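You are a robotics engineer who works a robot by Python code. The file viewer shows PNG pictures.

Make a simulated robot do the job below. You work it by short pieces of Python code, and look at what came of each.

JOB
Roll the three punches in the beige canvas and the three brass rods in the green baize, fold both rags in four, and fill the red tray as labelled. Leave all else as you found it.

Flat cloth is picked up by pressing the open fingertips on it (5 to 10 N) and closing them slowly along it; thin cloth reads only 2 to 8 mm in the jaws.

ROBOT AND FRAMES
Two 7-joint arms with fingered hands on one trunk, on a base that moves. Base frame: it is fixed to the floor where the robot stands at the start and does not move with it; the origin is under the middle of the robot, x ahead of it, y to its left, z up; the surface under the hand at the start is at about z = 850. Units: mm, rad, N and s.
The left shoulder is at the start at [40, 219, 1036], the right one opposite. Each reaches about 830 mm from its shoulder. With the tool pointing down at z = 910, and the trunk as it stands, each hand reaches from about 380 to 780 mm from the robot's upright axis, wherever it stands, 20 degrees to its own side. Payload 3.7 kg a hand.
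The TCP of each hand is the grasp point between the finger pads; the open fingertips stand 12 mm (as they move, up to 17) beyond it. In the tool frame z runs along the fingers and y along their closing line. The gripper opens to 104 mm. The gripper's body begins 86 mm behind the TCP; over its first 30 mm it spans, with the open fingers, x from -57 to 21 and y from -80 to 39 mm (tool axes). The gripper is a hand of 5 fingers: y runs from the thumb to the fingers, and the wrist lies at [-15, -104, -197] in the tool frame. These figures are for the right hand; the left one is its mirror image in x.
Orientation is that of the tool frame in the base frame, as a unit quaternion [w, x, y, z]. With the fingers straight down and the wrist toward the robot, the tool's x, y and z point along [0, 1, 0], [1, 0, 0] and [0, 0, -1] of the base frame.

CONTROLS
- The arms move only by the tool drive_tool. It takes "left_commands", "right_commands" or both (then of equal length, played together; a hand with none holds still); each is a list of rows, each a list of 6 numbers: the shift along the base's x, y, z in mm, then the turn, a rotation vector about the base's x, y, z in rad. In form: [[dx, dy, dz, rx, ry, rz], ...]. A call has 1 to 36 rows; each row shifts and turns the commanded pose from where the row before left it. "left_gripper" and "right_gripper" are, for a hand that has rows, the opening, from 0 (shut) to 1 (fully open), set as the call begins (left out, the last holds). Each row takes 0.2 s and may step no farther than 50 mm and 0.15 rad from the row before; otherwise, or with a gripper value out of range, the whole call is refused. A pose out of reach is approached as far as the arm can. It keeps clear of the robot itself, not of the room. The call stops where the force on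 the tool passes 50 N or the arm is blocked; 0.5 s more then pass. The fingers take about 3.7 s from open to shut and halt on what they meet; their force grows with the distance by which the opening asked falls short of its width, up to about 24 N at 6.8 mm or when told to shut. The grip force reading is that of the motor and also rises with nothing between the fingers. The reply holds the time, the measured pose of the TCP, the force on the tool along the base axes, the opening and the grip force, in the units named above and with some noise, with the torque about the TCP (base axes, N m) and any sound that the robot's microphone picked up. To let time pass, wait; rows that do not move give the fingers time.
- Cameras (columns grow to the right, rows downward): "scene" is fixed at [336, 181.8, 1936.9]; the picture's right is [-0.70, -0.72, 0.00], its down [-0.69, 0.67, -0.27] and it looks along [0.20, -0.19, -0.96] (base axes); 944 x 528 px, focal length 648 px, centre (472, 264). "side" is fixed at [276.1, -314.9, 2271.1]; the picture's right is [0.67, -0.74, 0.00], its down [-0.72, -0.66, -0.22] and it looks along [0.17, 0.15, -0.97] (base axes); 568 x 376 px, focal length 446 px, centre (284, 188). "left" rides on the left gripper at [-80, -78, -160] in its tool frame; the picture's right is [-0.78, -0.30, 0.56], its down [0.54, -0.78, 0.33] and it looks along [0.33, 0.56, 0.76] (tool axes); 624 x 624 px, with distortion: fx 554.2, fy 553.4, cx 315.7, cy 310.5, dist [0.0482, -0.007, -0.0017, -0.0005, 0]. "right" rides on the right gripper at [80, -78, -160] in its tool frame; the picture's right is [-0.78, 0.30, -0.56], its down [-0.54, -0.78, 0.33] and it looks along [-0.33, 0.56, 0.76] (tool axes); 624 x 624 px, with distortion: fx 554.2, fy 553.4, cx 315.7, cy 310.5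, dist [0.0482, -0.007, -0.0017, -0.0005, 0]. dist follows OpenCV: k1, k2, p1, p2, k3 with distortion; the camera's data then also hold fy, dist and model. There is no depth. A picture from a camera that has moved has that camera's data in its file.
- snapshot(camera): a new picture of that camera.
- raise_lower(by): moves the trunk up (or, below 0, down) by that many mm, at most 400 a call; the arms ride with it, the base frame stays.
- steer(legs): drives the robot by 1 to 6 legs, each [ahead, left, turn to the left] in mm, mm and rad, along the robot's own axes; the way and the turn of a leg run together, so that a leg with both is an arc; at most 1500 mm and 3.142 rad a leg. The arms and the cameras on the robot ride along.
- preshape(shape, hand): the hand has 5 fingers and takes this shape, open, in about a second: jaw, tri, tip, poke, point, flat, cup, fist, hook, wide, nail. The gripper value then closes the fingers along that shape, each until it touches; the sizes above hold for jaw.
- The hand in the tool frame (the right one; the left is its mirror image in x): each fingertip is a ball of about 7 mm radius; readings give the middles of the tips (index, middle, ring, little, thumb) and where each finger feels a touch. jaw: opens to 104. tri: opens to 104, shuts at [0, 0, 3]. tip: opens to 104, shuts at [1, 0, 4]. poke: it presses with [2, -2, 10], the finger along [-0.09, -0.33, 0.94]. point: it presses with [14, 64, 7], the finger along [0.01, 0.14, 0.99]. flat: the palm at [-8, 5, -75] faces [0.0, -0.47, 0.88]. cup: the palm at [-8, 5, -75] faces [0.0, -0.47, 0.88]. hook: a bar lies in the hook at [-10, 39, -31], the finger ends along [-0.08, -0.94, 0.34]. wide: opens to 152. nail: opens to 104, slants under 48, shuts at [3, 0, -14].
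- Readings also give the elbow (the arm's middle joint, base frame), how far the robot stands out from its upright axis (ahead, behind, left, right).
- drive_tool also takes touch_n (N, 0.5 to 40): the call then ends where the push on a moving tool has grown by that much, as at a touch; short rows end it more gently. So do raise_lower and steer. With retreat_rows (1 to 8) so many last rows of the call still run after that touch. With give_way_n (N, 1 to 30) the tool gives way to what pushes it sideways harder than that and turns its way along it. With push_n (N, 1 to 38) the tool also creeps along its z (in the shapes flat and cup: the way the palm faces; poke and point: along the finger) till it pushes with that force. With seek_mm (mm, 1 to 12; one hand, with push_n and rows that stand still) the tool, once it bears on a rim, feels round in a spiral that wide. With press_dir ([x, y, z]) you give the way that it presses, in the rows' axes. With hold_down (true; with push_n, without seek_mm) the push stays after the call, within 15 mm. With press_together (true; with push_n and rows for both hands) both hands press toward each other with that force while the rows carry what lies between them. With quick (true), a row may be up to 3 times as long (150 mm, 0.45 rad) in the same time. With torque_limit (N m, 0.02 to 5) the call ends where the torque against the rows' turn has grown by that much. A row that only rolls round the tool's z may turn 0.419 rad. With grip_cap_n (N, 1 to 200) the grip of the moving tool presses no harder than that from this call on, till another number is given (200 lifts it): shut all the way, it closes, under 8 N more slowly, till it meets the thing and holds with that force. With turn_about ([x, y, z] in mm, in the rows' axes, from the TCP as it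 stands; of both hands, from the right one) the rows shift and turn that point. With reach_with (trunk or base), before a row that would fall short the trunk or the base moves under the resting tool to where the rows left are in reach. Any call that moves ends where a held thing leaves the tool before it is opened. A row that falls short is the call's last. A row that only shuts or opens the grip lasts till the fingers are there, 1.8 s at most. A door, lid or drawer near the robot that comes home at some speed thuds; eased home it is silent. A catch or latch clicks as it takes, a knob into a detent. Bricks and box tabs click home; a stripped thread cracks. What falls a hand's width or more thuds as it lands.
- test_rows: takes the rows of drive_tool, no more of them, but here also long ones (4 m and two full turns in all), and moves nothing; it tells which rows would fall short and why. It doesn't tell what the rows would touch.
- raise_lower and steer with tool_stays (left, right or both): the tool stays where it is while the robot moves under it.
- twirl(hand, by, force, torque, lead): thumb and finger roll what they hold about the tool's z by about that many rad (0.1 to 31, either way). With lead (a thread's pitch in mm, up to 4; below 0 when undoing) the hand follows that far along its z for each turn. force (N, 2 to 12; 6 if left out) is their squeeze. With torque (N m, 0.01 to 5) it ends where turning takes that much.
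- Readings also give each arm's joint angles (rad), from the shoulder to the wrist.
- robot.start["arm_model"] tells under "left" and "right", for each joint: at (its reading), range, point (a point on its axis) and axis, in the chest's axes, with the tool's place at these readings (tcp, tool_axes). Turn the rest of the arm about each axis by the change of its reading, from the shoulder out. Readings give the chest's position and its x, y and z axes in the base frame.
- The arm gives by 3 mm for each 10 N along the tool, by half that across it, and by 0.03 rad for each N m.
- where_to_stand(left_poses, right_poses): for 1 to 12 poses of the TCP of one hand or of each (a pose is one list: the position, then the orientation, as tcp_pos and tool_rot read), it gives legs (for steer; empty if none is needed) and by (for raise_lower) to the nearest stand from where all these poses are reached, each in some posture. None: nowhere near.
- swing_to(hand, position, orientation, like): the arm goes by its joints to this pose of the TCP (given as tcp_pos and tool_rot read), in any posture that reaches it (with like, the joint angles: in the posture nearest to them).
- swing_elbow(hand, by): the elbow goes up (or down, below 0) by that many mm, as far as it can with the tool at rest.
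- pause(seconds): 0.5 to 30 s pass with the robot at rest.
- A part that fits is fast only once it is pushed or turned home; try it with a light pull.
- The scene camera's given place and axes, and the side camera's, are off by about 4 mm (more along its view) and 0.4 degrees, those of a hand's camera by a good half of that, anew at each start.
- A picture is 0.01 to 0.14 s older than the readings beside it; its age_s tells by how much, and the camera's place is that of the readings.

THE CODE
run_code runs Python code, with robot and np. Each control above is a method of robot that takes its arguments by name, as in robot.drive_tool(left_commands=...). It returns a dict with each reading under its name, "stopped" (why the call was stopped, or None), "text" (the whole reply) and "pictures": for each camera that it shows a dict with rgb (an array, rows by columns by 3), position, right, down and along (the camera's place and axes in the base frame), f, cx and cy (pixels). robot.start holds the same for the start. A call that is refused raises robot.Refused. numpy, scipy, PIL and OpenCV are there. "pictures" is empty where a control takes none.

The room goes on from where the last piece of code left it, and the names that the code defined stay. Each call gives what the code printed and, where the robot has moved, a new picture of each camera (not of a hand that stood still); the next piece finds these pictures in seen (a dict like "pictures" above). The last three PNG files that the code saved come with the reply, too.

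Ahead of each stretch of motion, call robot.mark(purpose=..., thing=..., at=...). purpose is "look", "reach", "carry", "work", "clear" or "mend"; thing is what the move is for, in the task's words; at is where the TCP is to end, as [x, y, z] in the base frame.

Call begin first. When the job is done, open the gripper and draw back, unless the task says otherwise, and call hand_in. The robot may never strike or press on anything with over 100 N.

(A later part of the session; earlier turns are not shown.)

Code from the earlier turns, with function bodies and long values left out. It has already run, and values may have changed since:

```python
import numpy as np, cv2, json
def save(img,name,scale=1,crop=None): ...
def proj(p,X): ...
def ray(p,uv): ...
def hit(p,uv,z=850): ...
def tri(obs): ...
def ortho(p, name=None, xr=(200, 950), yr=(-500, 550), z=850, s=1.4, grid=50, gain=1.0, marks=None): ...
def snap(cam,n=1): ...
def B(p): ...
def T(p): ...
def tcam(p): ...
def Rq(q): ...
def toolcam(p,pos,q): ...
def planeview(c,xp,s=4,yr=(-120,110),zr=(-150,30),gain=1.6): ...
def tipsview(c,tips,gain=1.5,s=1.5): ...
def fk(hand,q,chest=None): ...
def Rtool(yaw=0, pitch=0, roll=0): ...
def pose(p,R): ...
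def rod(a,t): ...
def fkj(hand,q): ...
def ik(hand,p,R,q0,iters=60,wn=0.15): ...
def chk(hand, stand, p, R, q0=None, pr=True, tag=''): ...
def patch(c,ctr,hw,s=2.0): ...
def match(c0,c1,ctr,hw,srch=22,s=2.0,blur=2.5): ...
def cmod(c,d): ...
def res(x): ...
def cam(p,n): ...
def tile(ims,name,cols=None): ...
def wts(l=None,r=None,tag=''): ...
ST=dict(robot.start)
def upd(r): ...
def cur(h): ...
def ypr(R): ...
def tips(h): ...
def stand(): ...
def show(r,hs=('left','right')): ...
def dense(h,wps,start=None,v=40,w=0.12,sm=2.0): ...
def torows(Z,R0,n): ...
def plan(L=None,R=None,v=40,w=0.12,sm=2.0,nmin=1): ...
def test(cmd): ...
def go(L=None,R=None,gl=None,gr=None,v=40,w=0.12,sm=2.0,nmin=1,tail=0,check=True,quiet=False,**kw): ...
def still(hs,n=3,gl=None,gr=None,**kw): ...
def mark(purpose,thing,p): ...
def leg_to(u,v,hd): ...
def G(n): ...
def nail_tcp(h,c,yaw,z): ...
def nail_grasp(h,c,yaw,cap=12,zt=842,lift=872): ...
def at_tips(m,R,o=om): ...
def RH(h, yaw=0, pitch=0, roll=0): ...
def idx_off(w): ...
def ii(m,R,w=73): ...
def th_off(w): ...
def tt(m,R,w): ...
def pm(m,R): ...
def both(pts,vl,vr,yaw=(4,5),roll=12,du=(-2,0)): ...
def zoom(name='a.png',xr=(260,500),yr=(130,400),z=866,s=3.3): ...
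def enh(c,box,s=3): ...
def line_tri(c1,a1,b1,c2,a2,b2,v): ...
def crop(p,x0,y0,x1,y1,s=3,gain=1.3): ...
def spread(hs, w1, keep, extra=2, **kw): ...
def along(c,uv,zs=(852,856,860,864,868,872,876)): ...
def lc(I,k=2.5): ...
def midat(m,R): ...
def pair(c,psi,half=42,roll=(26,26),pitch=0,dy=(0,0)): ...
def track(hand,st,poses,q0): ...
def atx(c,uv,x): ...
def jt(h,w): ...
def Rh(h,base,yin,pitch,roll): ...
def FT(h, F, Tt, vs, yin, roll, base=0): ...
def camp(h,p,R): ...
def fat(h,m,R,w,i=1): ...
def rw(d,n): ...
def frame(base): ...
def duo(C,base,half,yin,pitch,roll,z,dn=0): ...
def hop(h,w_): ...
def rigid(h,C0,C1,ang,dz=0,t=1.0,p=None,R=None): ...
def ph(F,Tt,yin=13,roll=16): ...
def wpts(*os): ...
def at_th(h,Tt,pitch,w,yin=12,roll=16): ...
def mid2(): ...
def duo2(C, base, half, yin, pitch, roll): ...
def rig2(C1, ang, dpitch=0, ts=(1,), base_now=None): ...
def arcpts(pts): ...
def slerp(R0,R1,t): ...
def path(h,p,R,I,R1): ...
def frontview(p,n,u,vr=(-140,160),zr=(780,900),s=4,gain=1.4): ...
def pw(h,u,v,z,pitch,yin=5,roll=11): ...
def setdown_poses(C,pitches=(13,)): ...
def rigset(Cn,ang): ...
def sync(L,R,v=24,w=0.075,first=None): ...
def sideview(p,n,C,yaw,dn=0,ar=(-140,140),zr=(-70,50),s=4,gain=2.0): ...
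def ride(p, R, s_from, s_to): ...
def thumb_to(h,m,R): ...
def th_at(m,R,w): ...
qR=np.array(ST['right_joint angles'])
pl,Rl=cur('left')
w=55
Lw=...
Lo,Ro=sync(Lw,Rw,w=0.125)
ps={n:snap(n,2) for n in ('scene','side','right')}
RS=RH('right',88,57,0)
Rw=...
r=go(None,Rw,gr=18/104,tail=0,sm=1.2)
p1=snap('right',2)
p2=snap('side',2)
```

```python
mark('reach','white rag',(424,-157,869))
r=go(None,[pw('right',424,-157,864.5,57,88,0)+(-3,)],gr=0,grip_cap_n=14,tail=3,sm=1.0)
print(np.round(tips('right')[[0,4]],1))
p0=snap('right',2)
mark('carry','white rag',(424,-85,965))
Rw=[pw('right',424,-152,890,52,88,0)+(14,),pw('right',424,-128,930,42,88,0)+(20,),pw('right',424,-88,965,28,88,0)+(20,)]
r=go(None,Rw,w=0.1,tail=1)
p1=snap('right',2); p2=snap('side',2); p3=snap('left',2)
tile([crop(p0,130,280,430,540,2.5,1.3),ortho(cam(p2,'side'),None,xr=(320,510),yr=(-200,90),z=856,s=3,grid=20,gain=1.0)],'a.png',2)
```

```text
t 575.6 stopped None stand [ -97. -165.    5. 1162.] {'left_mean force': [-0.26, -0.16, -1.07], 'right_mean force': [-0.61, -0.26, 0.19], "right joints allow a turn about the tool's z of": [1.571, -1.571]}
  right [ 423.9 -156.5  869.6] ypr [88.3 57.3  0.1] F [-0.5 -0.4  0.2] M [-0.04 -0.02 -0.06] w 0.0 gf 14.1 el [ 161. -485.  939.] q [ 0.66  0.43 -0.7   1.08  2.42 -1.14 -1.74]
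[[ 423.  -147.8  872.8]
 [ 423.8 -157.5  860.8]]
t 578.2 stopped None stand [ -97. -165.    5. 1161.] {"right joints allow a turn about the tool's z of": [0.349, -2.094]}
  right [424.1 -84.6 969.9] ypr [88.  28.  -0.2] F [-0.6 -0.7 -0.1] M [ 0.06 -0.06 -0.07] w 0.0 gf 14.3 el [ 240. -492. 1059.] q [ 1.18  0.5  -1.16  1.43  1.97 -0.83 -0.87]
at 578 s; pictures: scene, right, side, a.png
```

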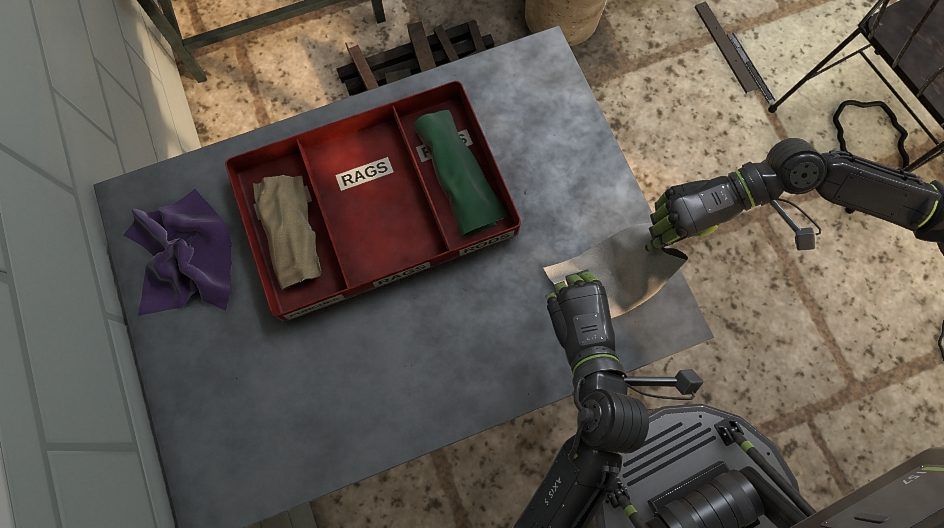

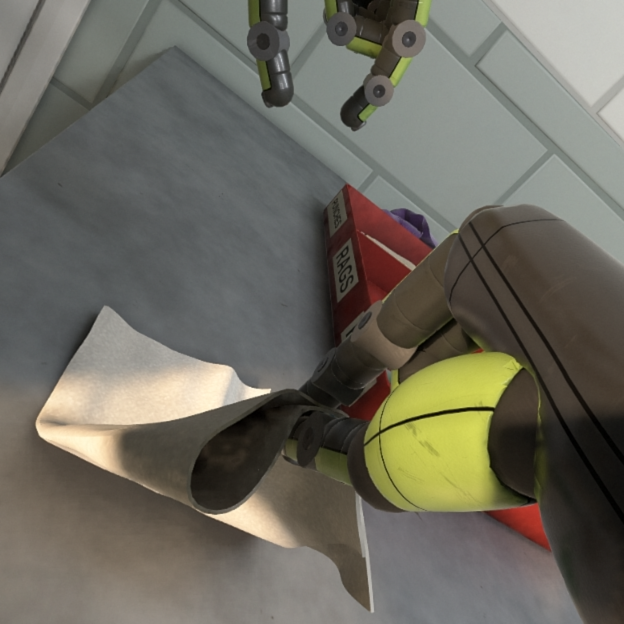

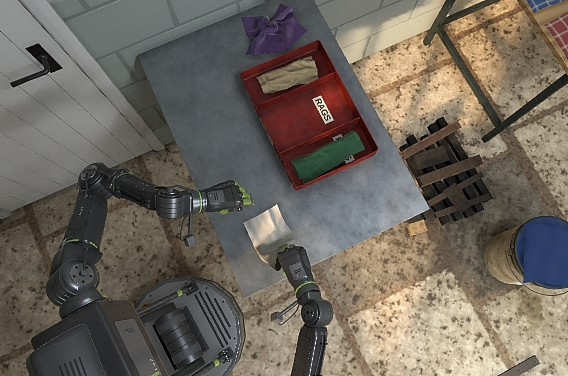

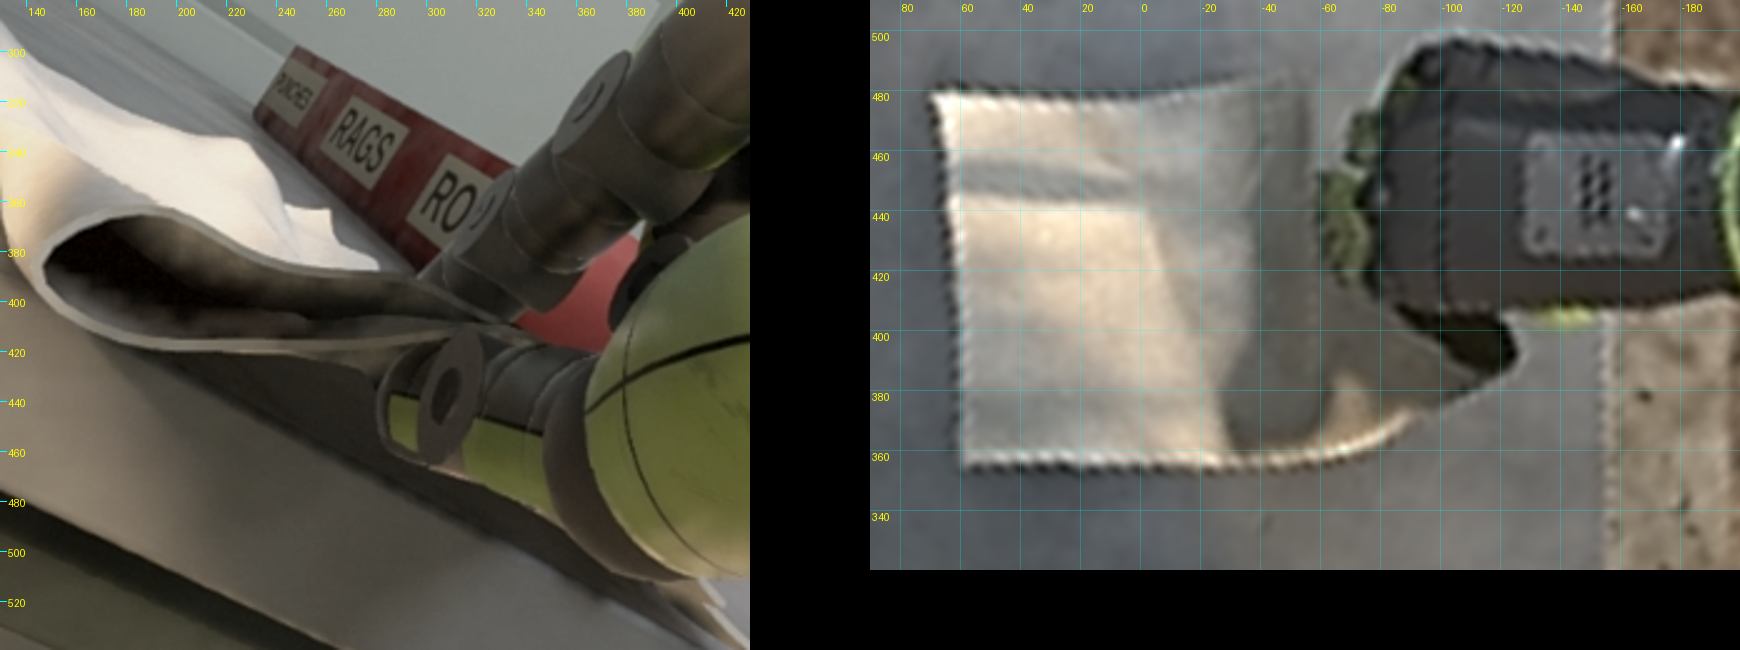

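```python
s0=stand(); s1=(150,285,0,1160)
tR=ride(*pw('right',760,297,1152,20,0,4),s0,s1); tL=ride((715,520,1075),RH('left',3,18,13),s0,s1)
print(np.round(tR[0]),ypr(tR[1]),np.round(tL[0]),ypr(tL[1]))
pl,Rl=cur('left')
Rw=[pw('right',426,-60,1020,22,86,0)+(26,),pw('right',440,-55,1085,20,70,1)+(26,),pw('right',475,-80,1135,20,38,3)+(26,),tR+(26,)]
Lw=[(pl+(tL[0]-pl)*f,slerp(Rl,tL[1],f),26) for f in(0.35,0.7,0.9,1.0)]
for a,b in zip(Lw,Rw): print(np.round(camp('left',a[0],a[1])),np.round(camp('right',b[0],b[1])))
Lo,Ro=sync(Lw,Rw,w=0.11)
mark('carry','white rag',tR[0])
r=go(Lo,Ro,tail=1)
```

```text
[ 513.  -96. 1156.] [ 5.3 20.   4. ] [ 443.  121. 1075.] [  2.3  18.  -13. ]
[ 260.   45. 1172.] [ 337. -183. 1143.]
[ 291.   60. 1196.] [ 325. -146. 1214.]
[ 308.   70. 1209.] [ 332. -101. 1266.]
[ 317.   74. 1216.] [ 377.  -40. 1285.]
t 582.8 stopped None stand [ -97. -165.    5. 1162.] {"left joints allow a turn about the tool's z of": [3.316, -2.443], "right joints allow a turn about the tool's z of": [1.396, -1.92]}
  left [ 443.3  121.3 1074.7] ypr [  1.9  18.  -12.9] F [-0.5 -0.2 -0.6] M [-0.   -0.12  0.06] w 26.2 gf 0.0 el [  84.  304. 1050.] q [ 0.94  0.86 -0.49  1.92  0.92 -1.32  0.65]
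  right [ 511.7  -97.  1155.9] ypr [ 5.3 20.   3.8] F [-0.2 -0.4  0.1] M [ 0.03 -0.01  0.04] w 0.0 gf 13.8 el [ 261. -419. 1260.] q [ 1.89  0.26 -1.54  1.48  0.94 -1.32  1.31]
at 583 s; pictures: scene, right, left, side
```

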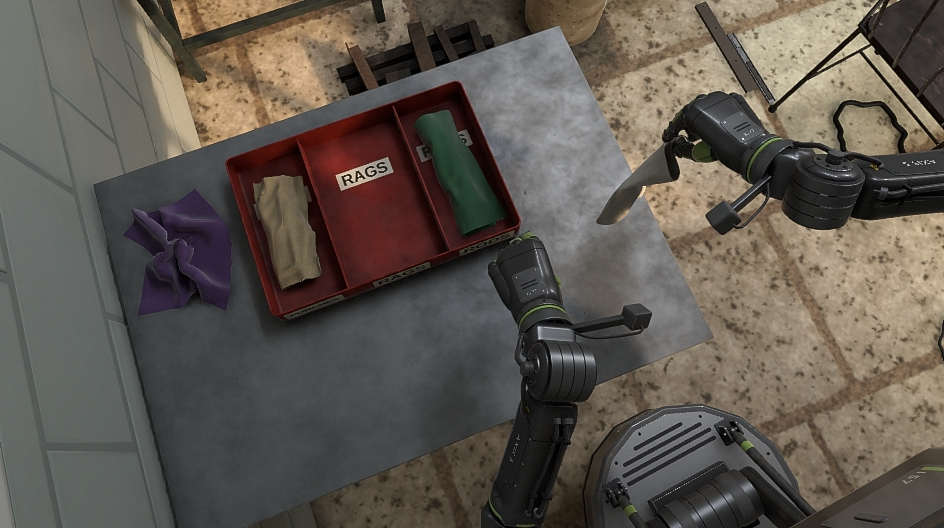

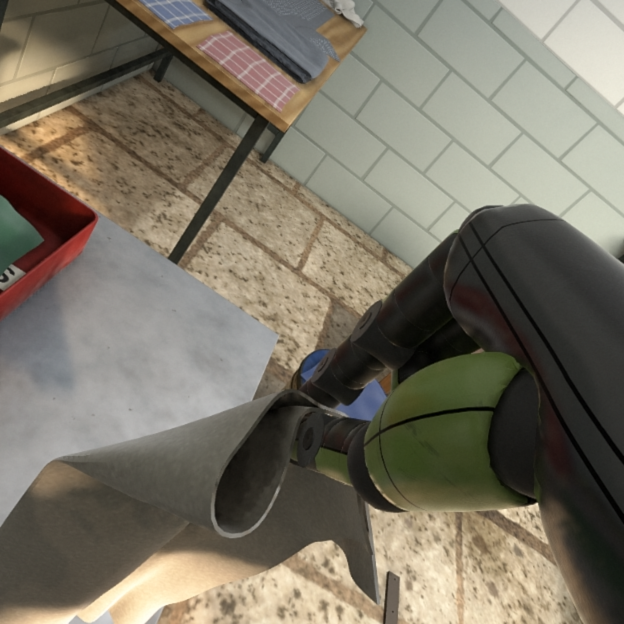

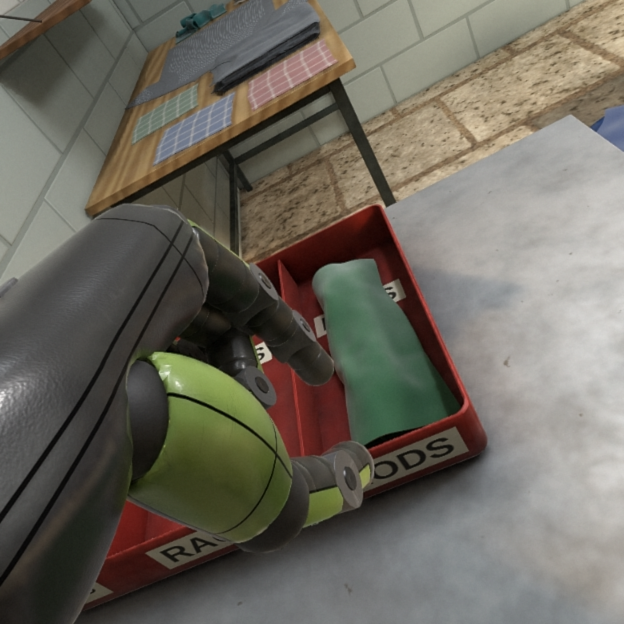

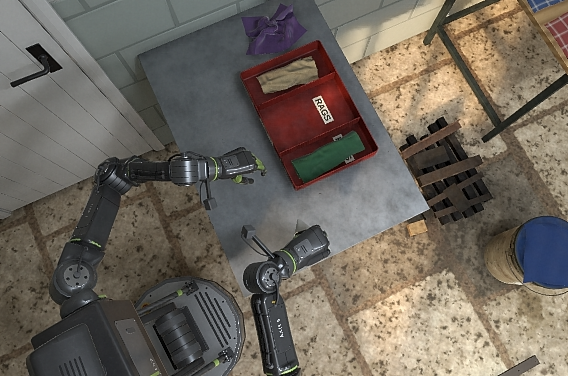

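```python
mark('carry','white rag',(760,297,1156))
r=upd(robot.swing_elbow(hand='left',by=-70)); show(r,['left'])
e=T(ST['left_elbow']); s0=stand(); a=np.radians(s0[2]); rel=np.array([[np.cos(a),np.sin(a)],[-np.sin(a),np.cos(a)]])@(e[:2]-s0[:2]); print(rel,ST['stands out'])
ps={n:snap(n,2) for n in ('scene','side','right')}
tile([crop(ps['scene'],570,110,720,250,6),crop(ps['side'],250,195,350,290,8.5)],'a.png',2)
```

```text
t 584.1 stopped None stand [ -97. -165.    5. 1162.] {}
  left [ 443.   121.9 1075.2] ypr [  1.9  17.6 -13. ] F [ 0.1 -0.2 -0.7] M [ 0.01 -0.07  0.05] w 26.2 gf 0.1 el [122. 224. 983.] q [ 0.8   0.5  -0.1   1.92  0.7  -1.62  0.37]
[254.85328638 366.84283068] [640.0, 340.0, 440.0, 340.0]
at 584 s; pictures: scene, side, a.png
```

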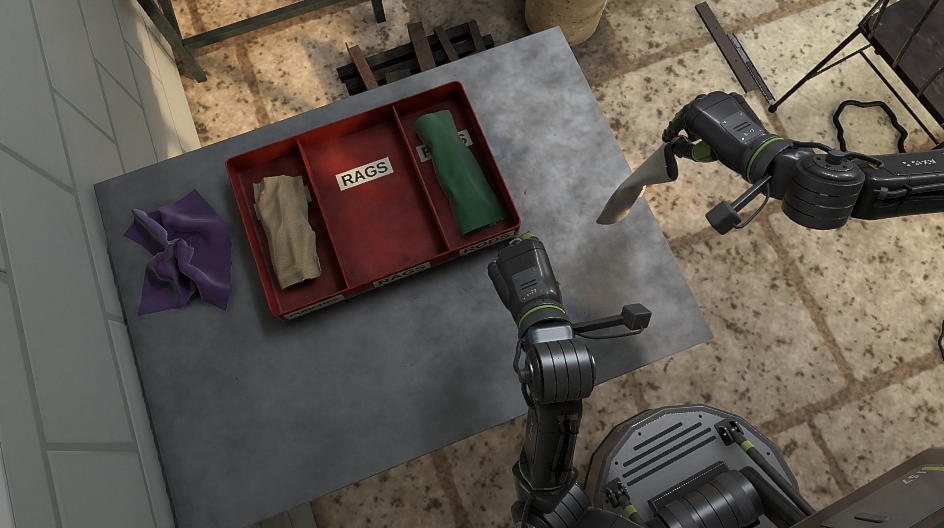

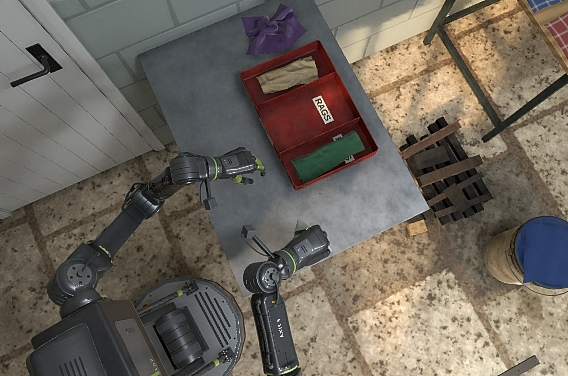

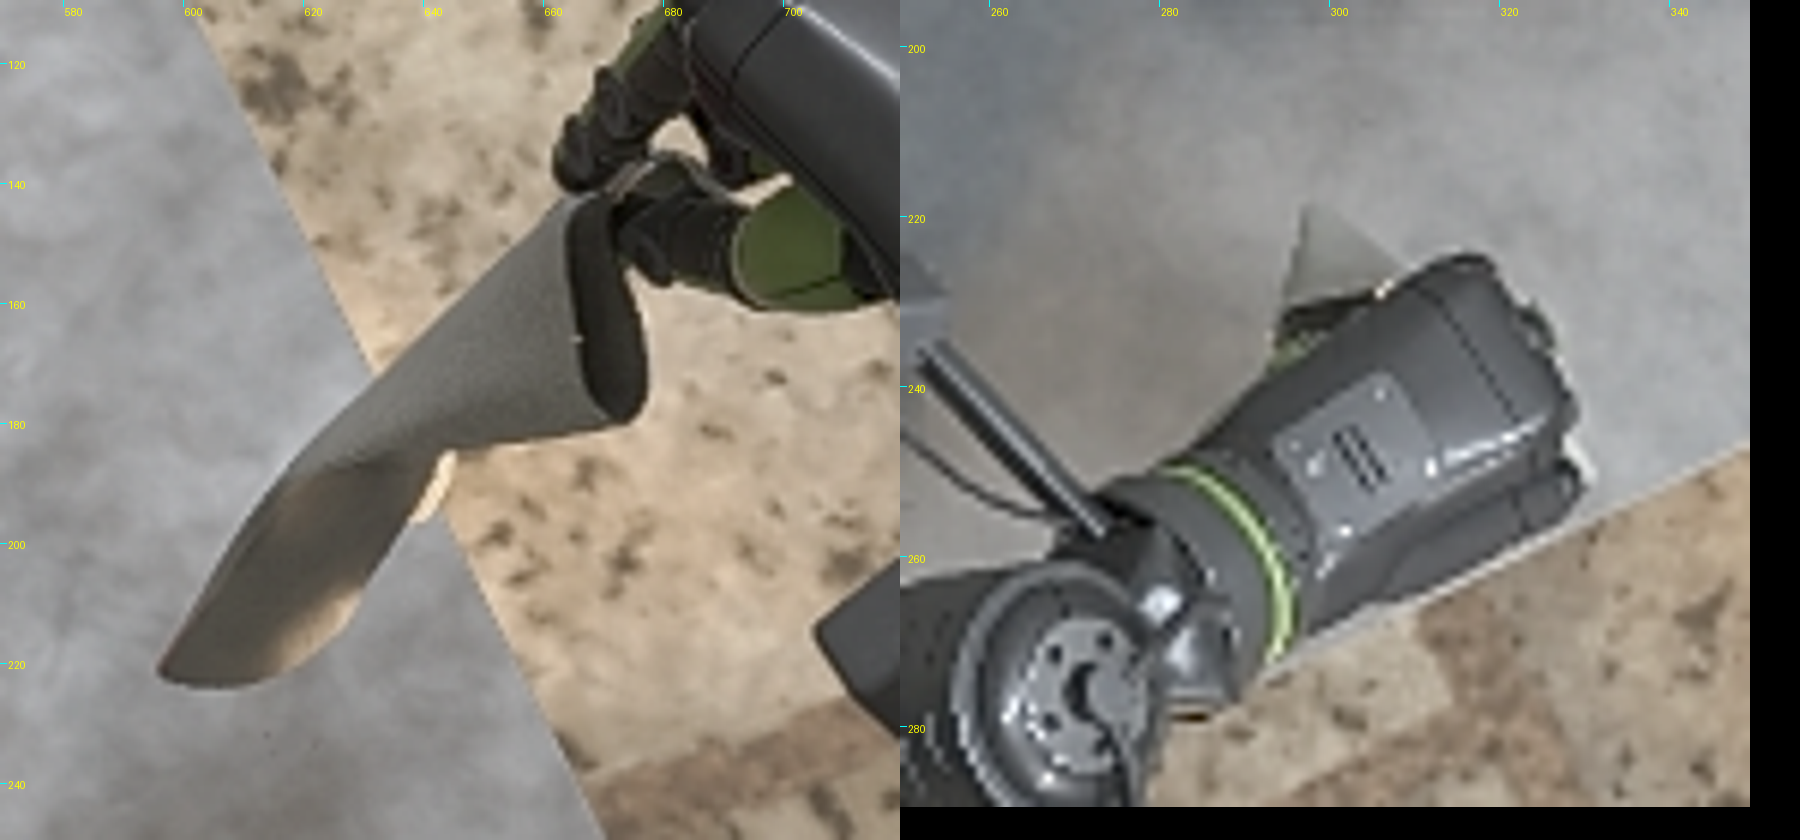

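```python
def legs_via(*pts):
    s=stand()[:3]; out=[]
    for u,v,hd in pts:
        th=np.radians(hd-s[2]); h=np.radians(s[2])
        d=np.array([[np.cos(h),np.sin(h)],[-np.sin(h),np.cos(h)]])@np.array([u-s[0],v-s[1]])
        if abs(th)>1e-3: d=np.linalg.solve(np.array([[np.sin(th),-(1-np.cos(th))],[1-np.cos(th),np.sin(th)]])/th,d)
        out.append([float(d[0]),float(d[1]),float(th)]); s=(u,v,hd)
    return out
r=upd(robot.steer(legs=legs_via((-30,130,2),(150,280,0)))); show(r)
```

```text
t 588.4 stopped None stand [ 1.470e+02  2.750e+02 -1.000e+00  1.162e+03] {}
  left [ 715.6  505.8 1074.7] ypr [ -3.9  17.7 -13. ] F [-0.5 -0.2 -0.6] M [ 0.01 -0.1   0.08] w 26.2 gf 0.0 el [407. 640. 983.] q [ 0.8   0.5  -0.1   1.92  0.7  -1.62  0.37]
  right [ 761.9  281.6 1155.5] ypr [-0.5 19.9  3.8] F [-0.  -1.   0.9] M [0.08 0.11 0.12] w 0.0 gf 14.1 el [ 479.  -14. 1260.] q [ 1.89  0.26 -1.54  1.49  0.94 -1.32  1.31]
at 588 s; pictures: scene, right, left, side
```

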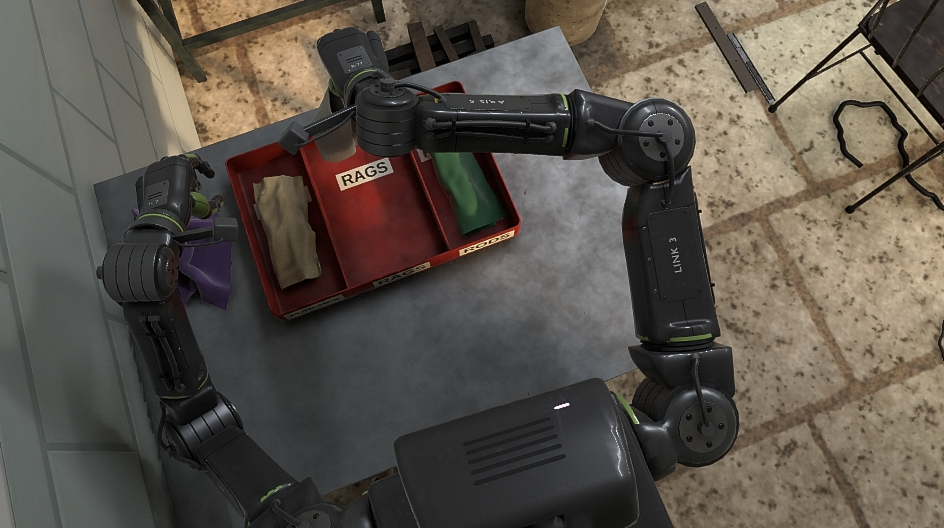

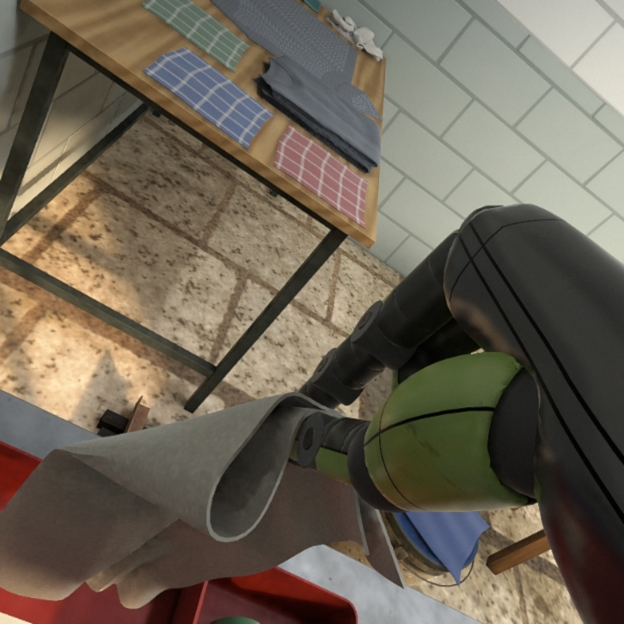

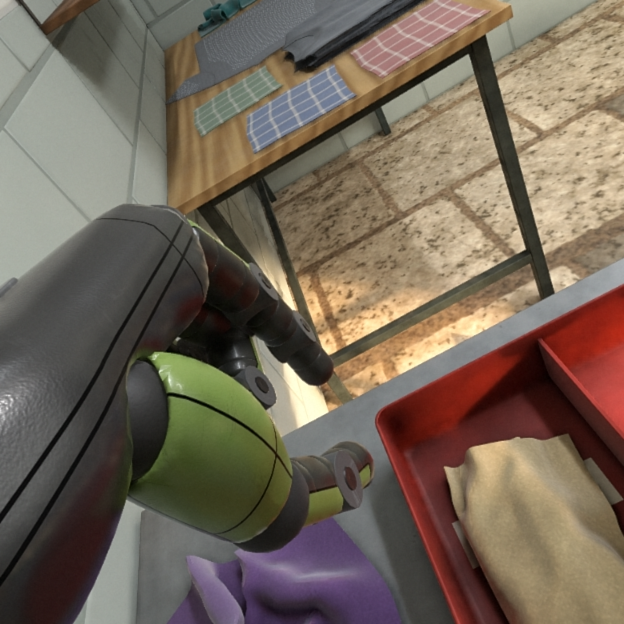

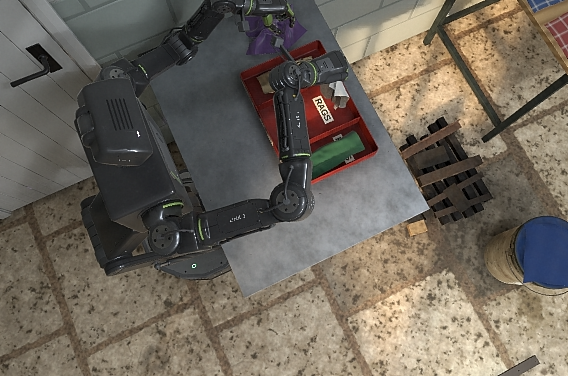

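```python
ps={n:snap(n,3) for n in ('scene','side','right')}
tile([crop(ps['scene'],290,70,410,190,6,1.6),crop(ps['side'],305,60,375,130,10,1.6)],'a.png',2)
tile([ortho(cam(ps[n],n),None,xr=(680,880),yr=(170,420),z=925,s=2.5,grid=20,gain=1.6) for n in('scene','side','right')],'b.png',3)
```

```text
at 592 s; pictures: a.png, b.png
```

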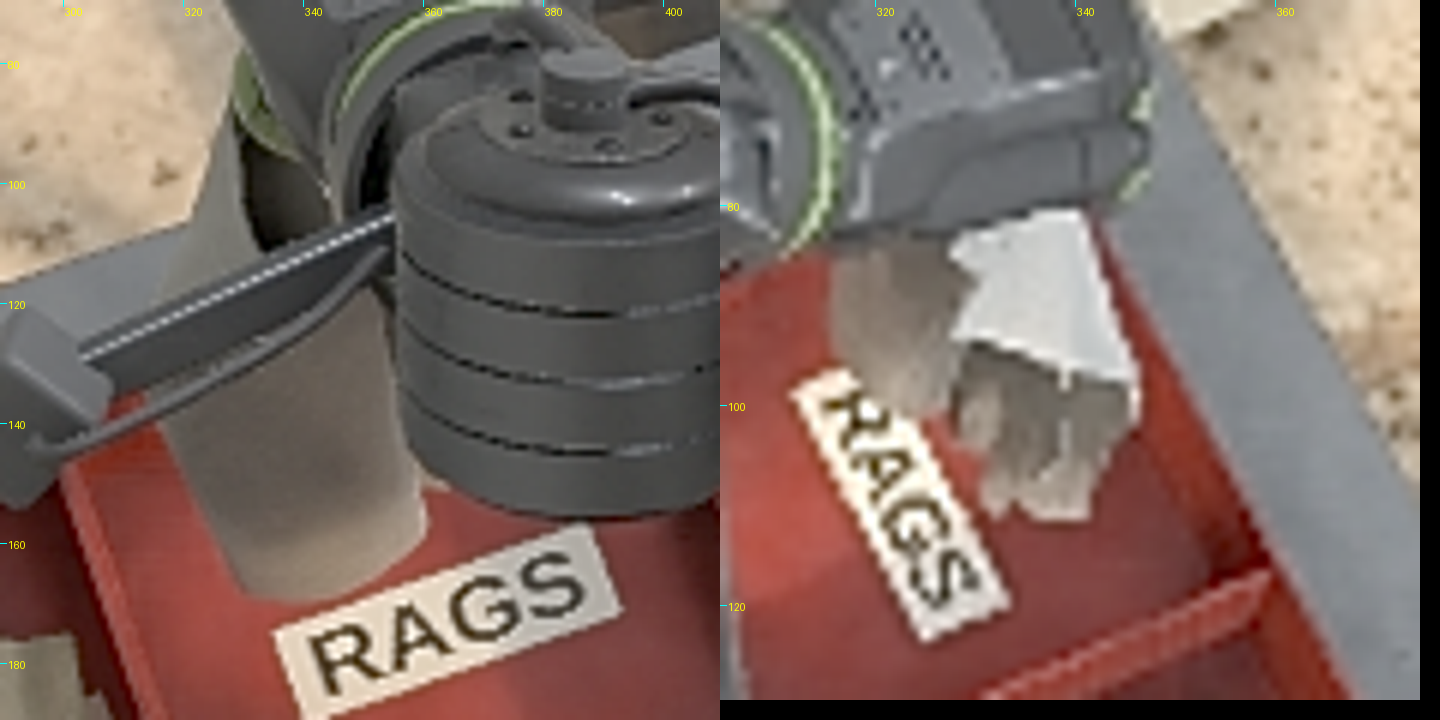

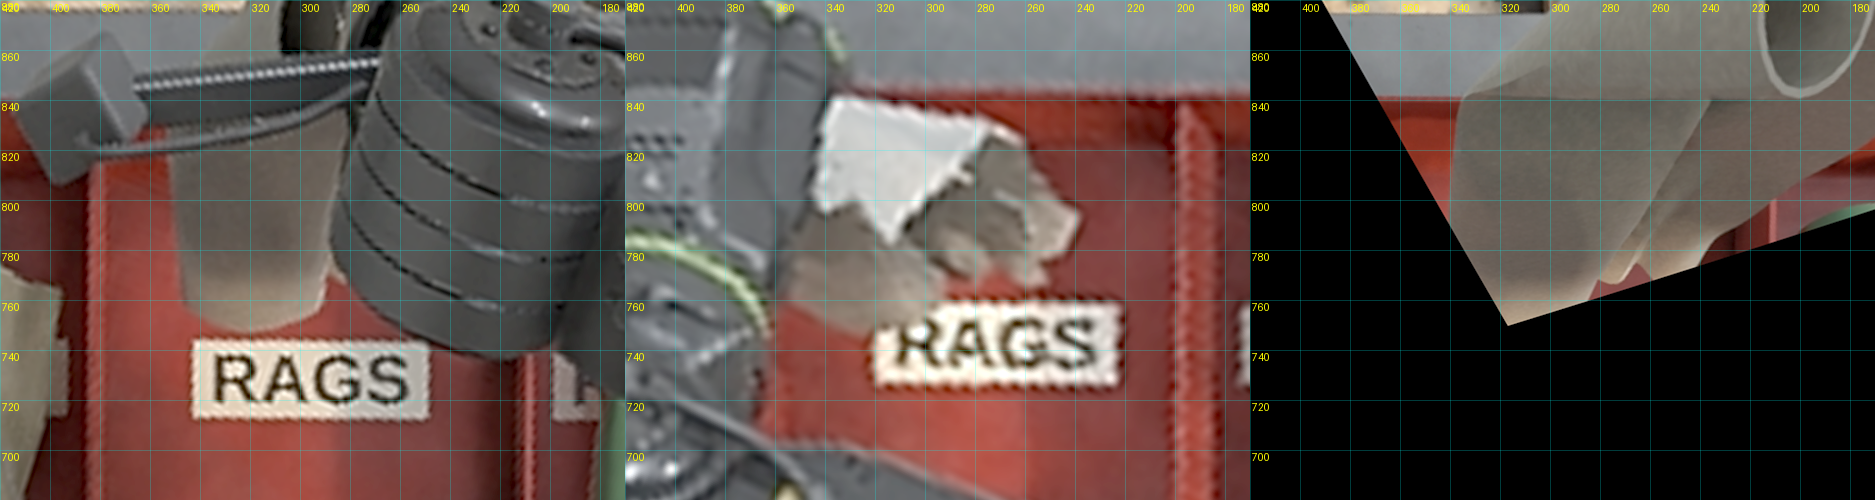

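```python
pts=[(782,283,1114,20),(812,284,1092,16),(812,285,1072,14),(792,287,1042,18),(748,290,1003,20),(695,292,970,20),(655,293,956,16)]
Rw=[pw('right',u,v,z,20+i*0.8,0,3)+(sp,) for i,(u,v,z,sp) in enumerate(pts)]
mark('work','white rag',Rw[-1][0])
r=go(None,Rw,tail=1)
ps={n:snap(n,2) for n in ('scene','side','right')}
tile([ortho(cam(ps[n],n),None,xr=(560,870),yr=(180,410),z=858,s=2.7,grid=20,gain=1.5) for n in('scene','side','right')],'b.png',3)
```

```text
t 596.6 stopped None stand [ 1.470e+02  2.750e+02 -1.000e+00  1.161e+03] {"right joints allow a turn about the tool's z of": [1.396, -1.571]}
  right [657.6 292.1 960.1] ypr [ 0.1 24.8  3.1] F [-0.1 -0.8  0.5] M [0.06 0.04 0.12] w 0.0 gf 14.3 el [ 493.  -21. 1155.] q [ 1.56  0.29 -1.79  1.98  0.4  -1.54  1.83]
at 597 s; pictures: scene, right, side, b.png
```

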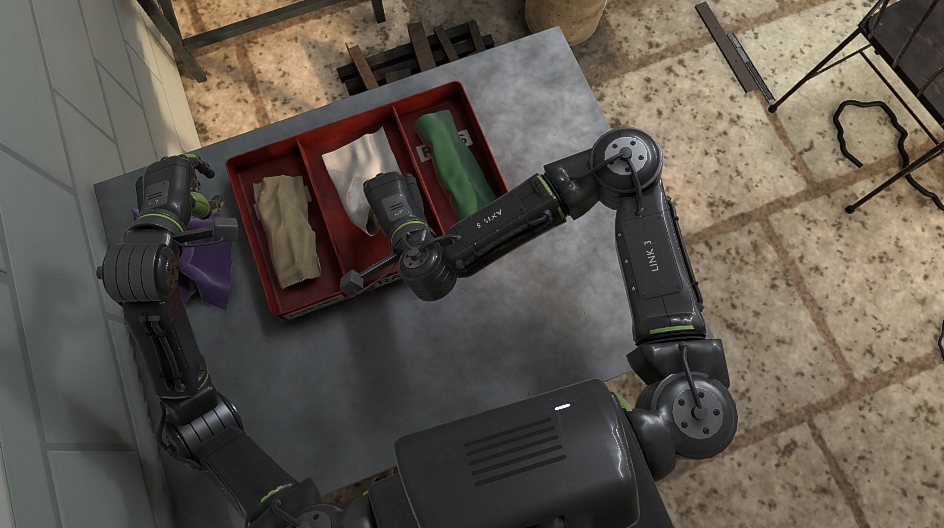

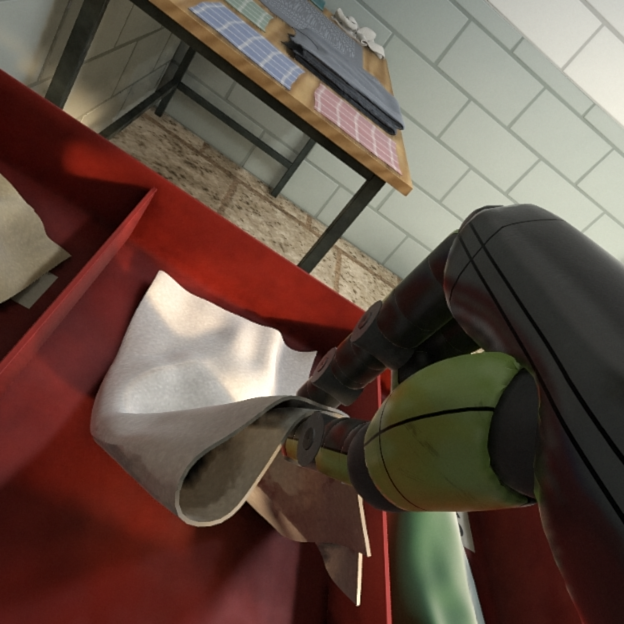

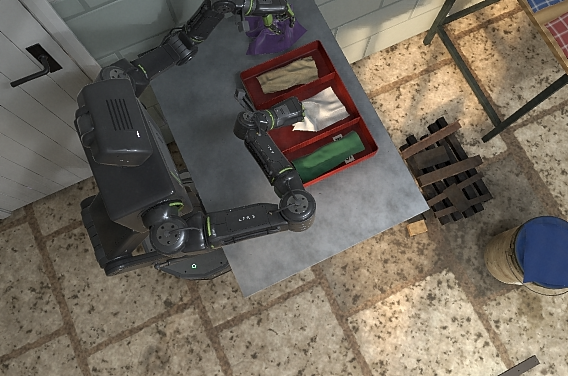

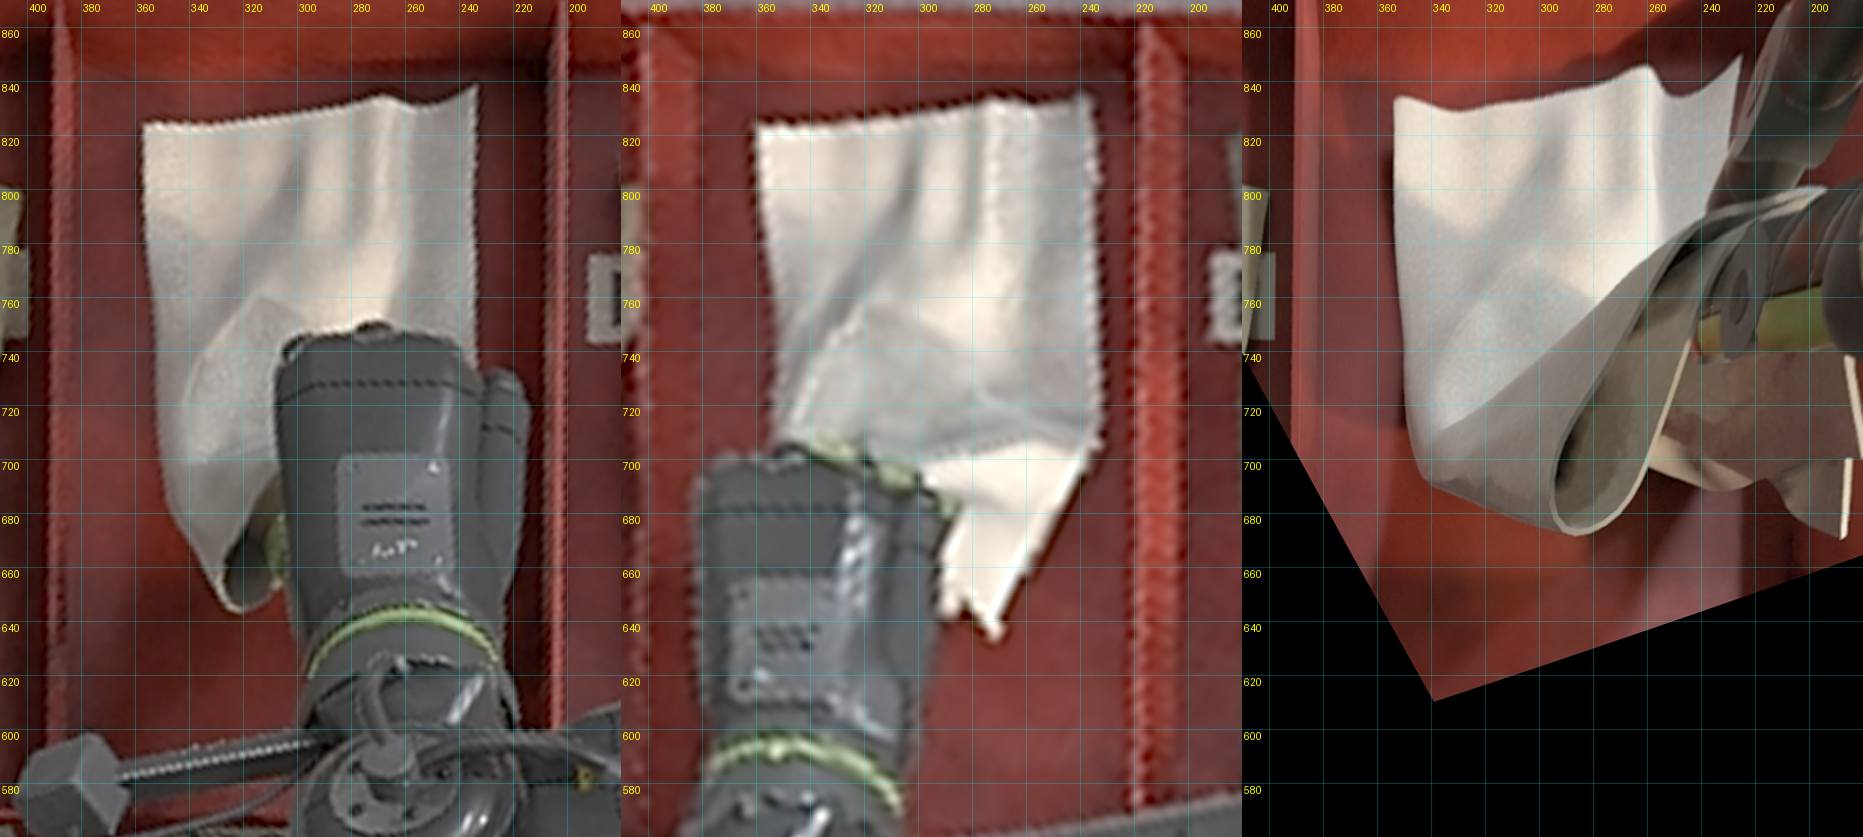

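```python
pts=[(695,294,968,18,16),(742,296,960,8,16),(778,297,934,0,14),(797,297,908,-4,10)]
Rw=[pw('right',u,v,z,pt,1,2)+(sp,) for u,v,z,pt,sp in pts]
mark('work','white rag',Rw[-1][0])
r=go(None,Rw,tail=1,w=0.09)
ps={n:snap(n,2) for n in ('scene','side','right')}
tile([ortho(cam(ps[n],n),None,xr=(620,870),yr=(180,410),z=862,s=2.7,grid=20,gain=1.5) for n in('scene','side','right')],'b.png',3)
```

```text
t 600.1 stopped None stand [ 1.470e+02  2.750e+02 -1.000e+00  1.162e+03] {"right joints allow a turn about the tool's z of": [0.524, -0.873]}
  right [802.1 298.1 910.1] ypr [ 1.1 -3.9  2.1] F [-0.3 -0.5  0.3] M [ 0.05 -0.02  0.03] w 0.0 gf 14.2 el [ 501.   66. 1140.] q [ 1.5   0.01 -1.62  0.87  1.1  -1.09  0.98]
at 600 s; pictures: scene, right, side, b.png
```

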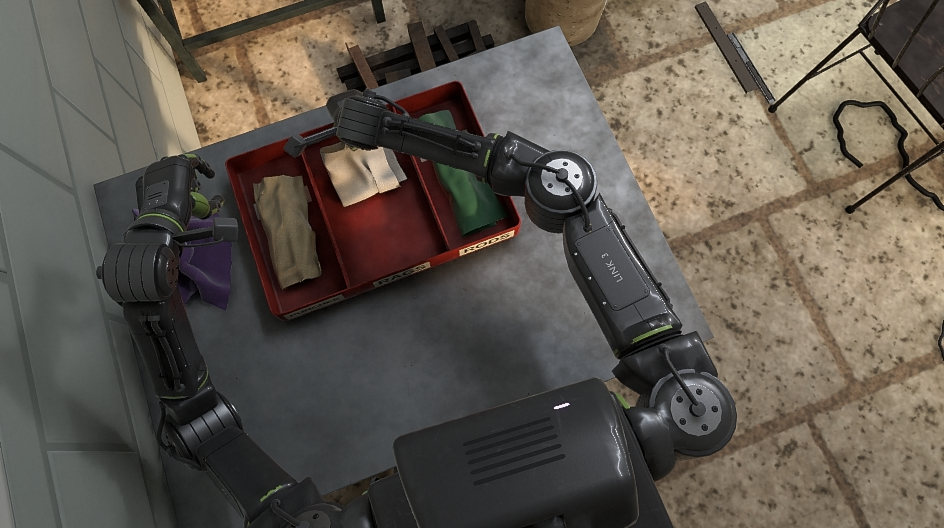

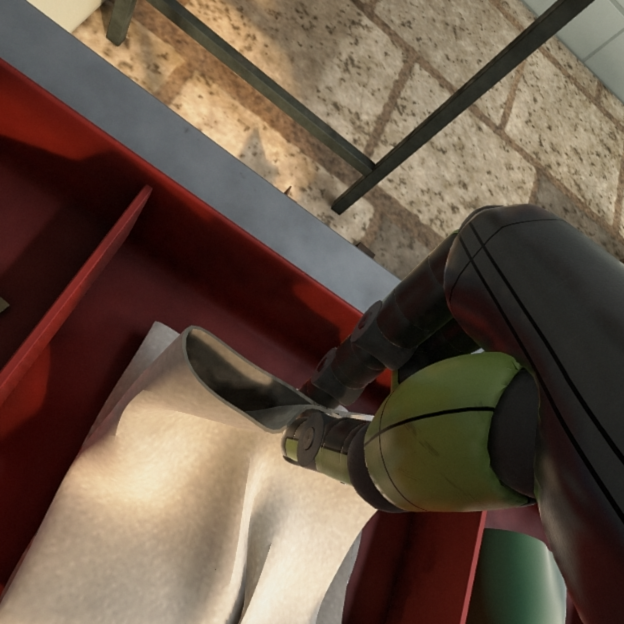

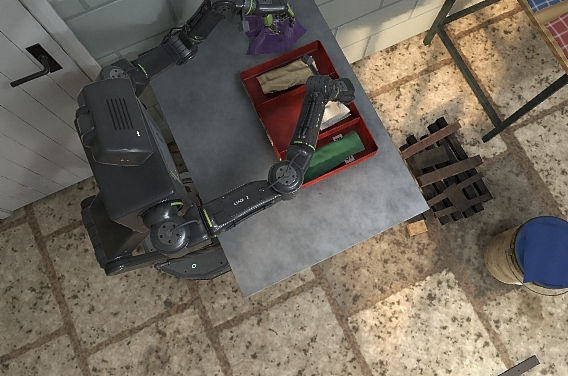

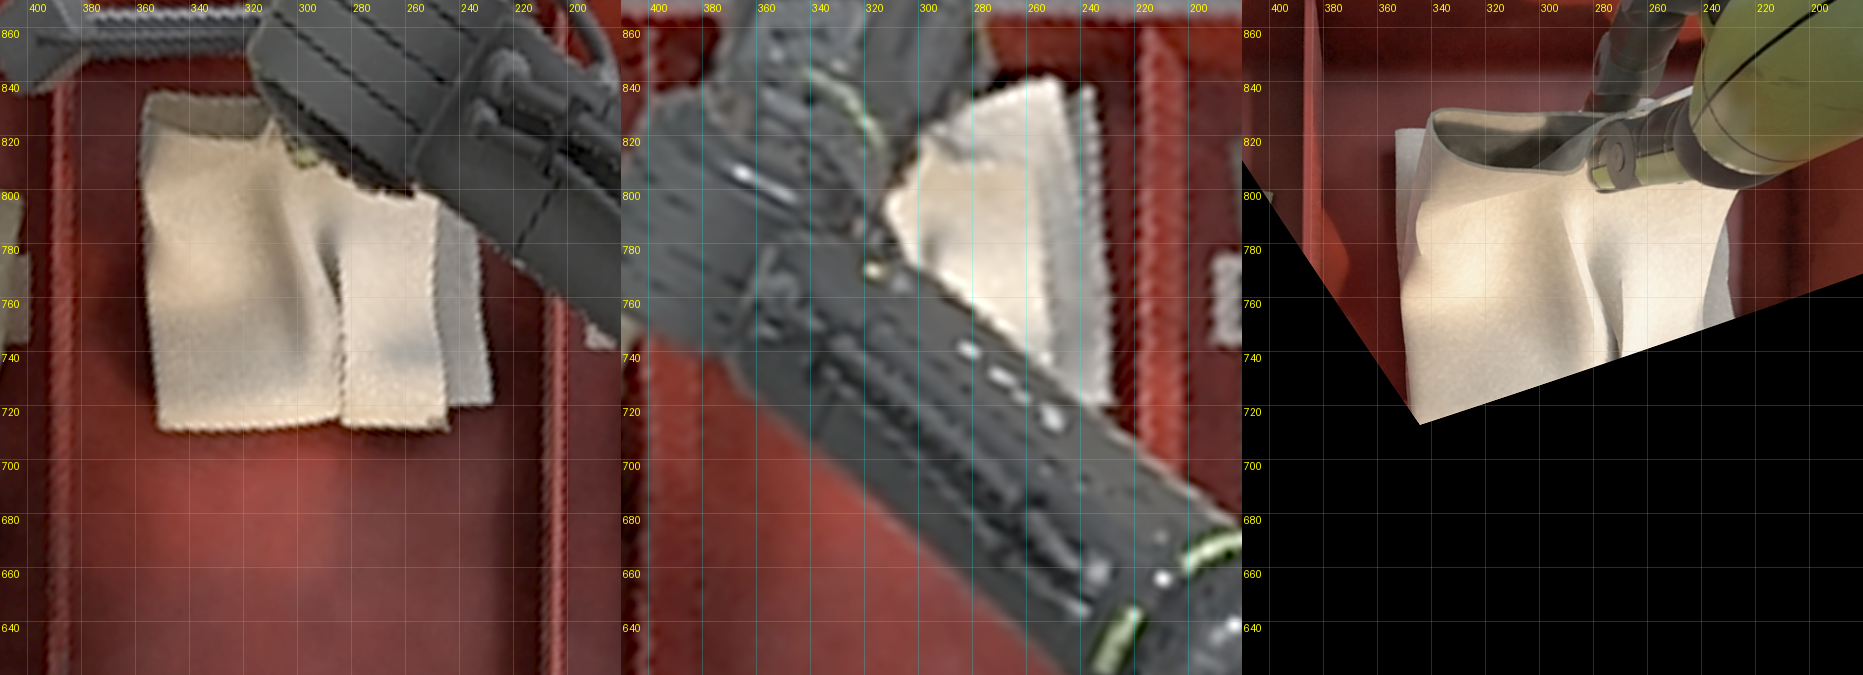

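```python
Rw=[pw('right',804,296,893,-3,1,2)+(10,),pw('right',806,295,881,-3,1,2)+(7,)]
mark('work','white rag',Rw[-1][0])
r=go(None,Rw,tail=0,sm=1.2,quiet=True)
p,R=cur('right'); print(np.round(p,1),np.round(T(ST['right_force']),1))
mark('clear','white rag',p+[-25,0,75])
Rw=[(p+[-5,0,1],R,-3),(p+[2,0,18],RH('right',1,1,2),-2),(p+[-2,0,45],RH('right',1,4,2),-2),(p+[-25,0,75],RH('right',1,8,2),-2)]
r=go(None,Rw,gr=18/104,sm=1.2,tail=1)
ps={n:snap(n,2) for n in ('scene','side','right')}
tile([ortho(cam(ps[n],n),None,xr=(620,870),yr=(180,410),z=866,s=2.7,grid=20,gain=1.3) for n in('scene','side','right')],'b.png',3)
```

```text
[811.6 294.8 883.7] [-0.5 -0.6  0.5]
t 605.6 stopped None stand [ 1.470e+02  2.750e+02 -1.000e+00  1.163e+03] {"right joints allow a turn about the tool's z of": [1.047, -1.571]}
  right [786.2 295.3 958.3] ypr [0.8 8.3 2.2] F [-0.1 -0.4  0.3] M [ 0.04 -0.    0.04] w 21.3 gf 0.1 el [ 500.   19. 1164.] q [ 1.58  0.16 -1.66  1.27  0.86 -1.14  1.29]
at 606 s; pictures: scene, right, side, b.png
```

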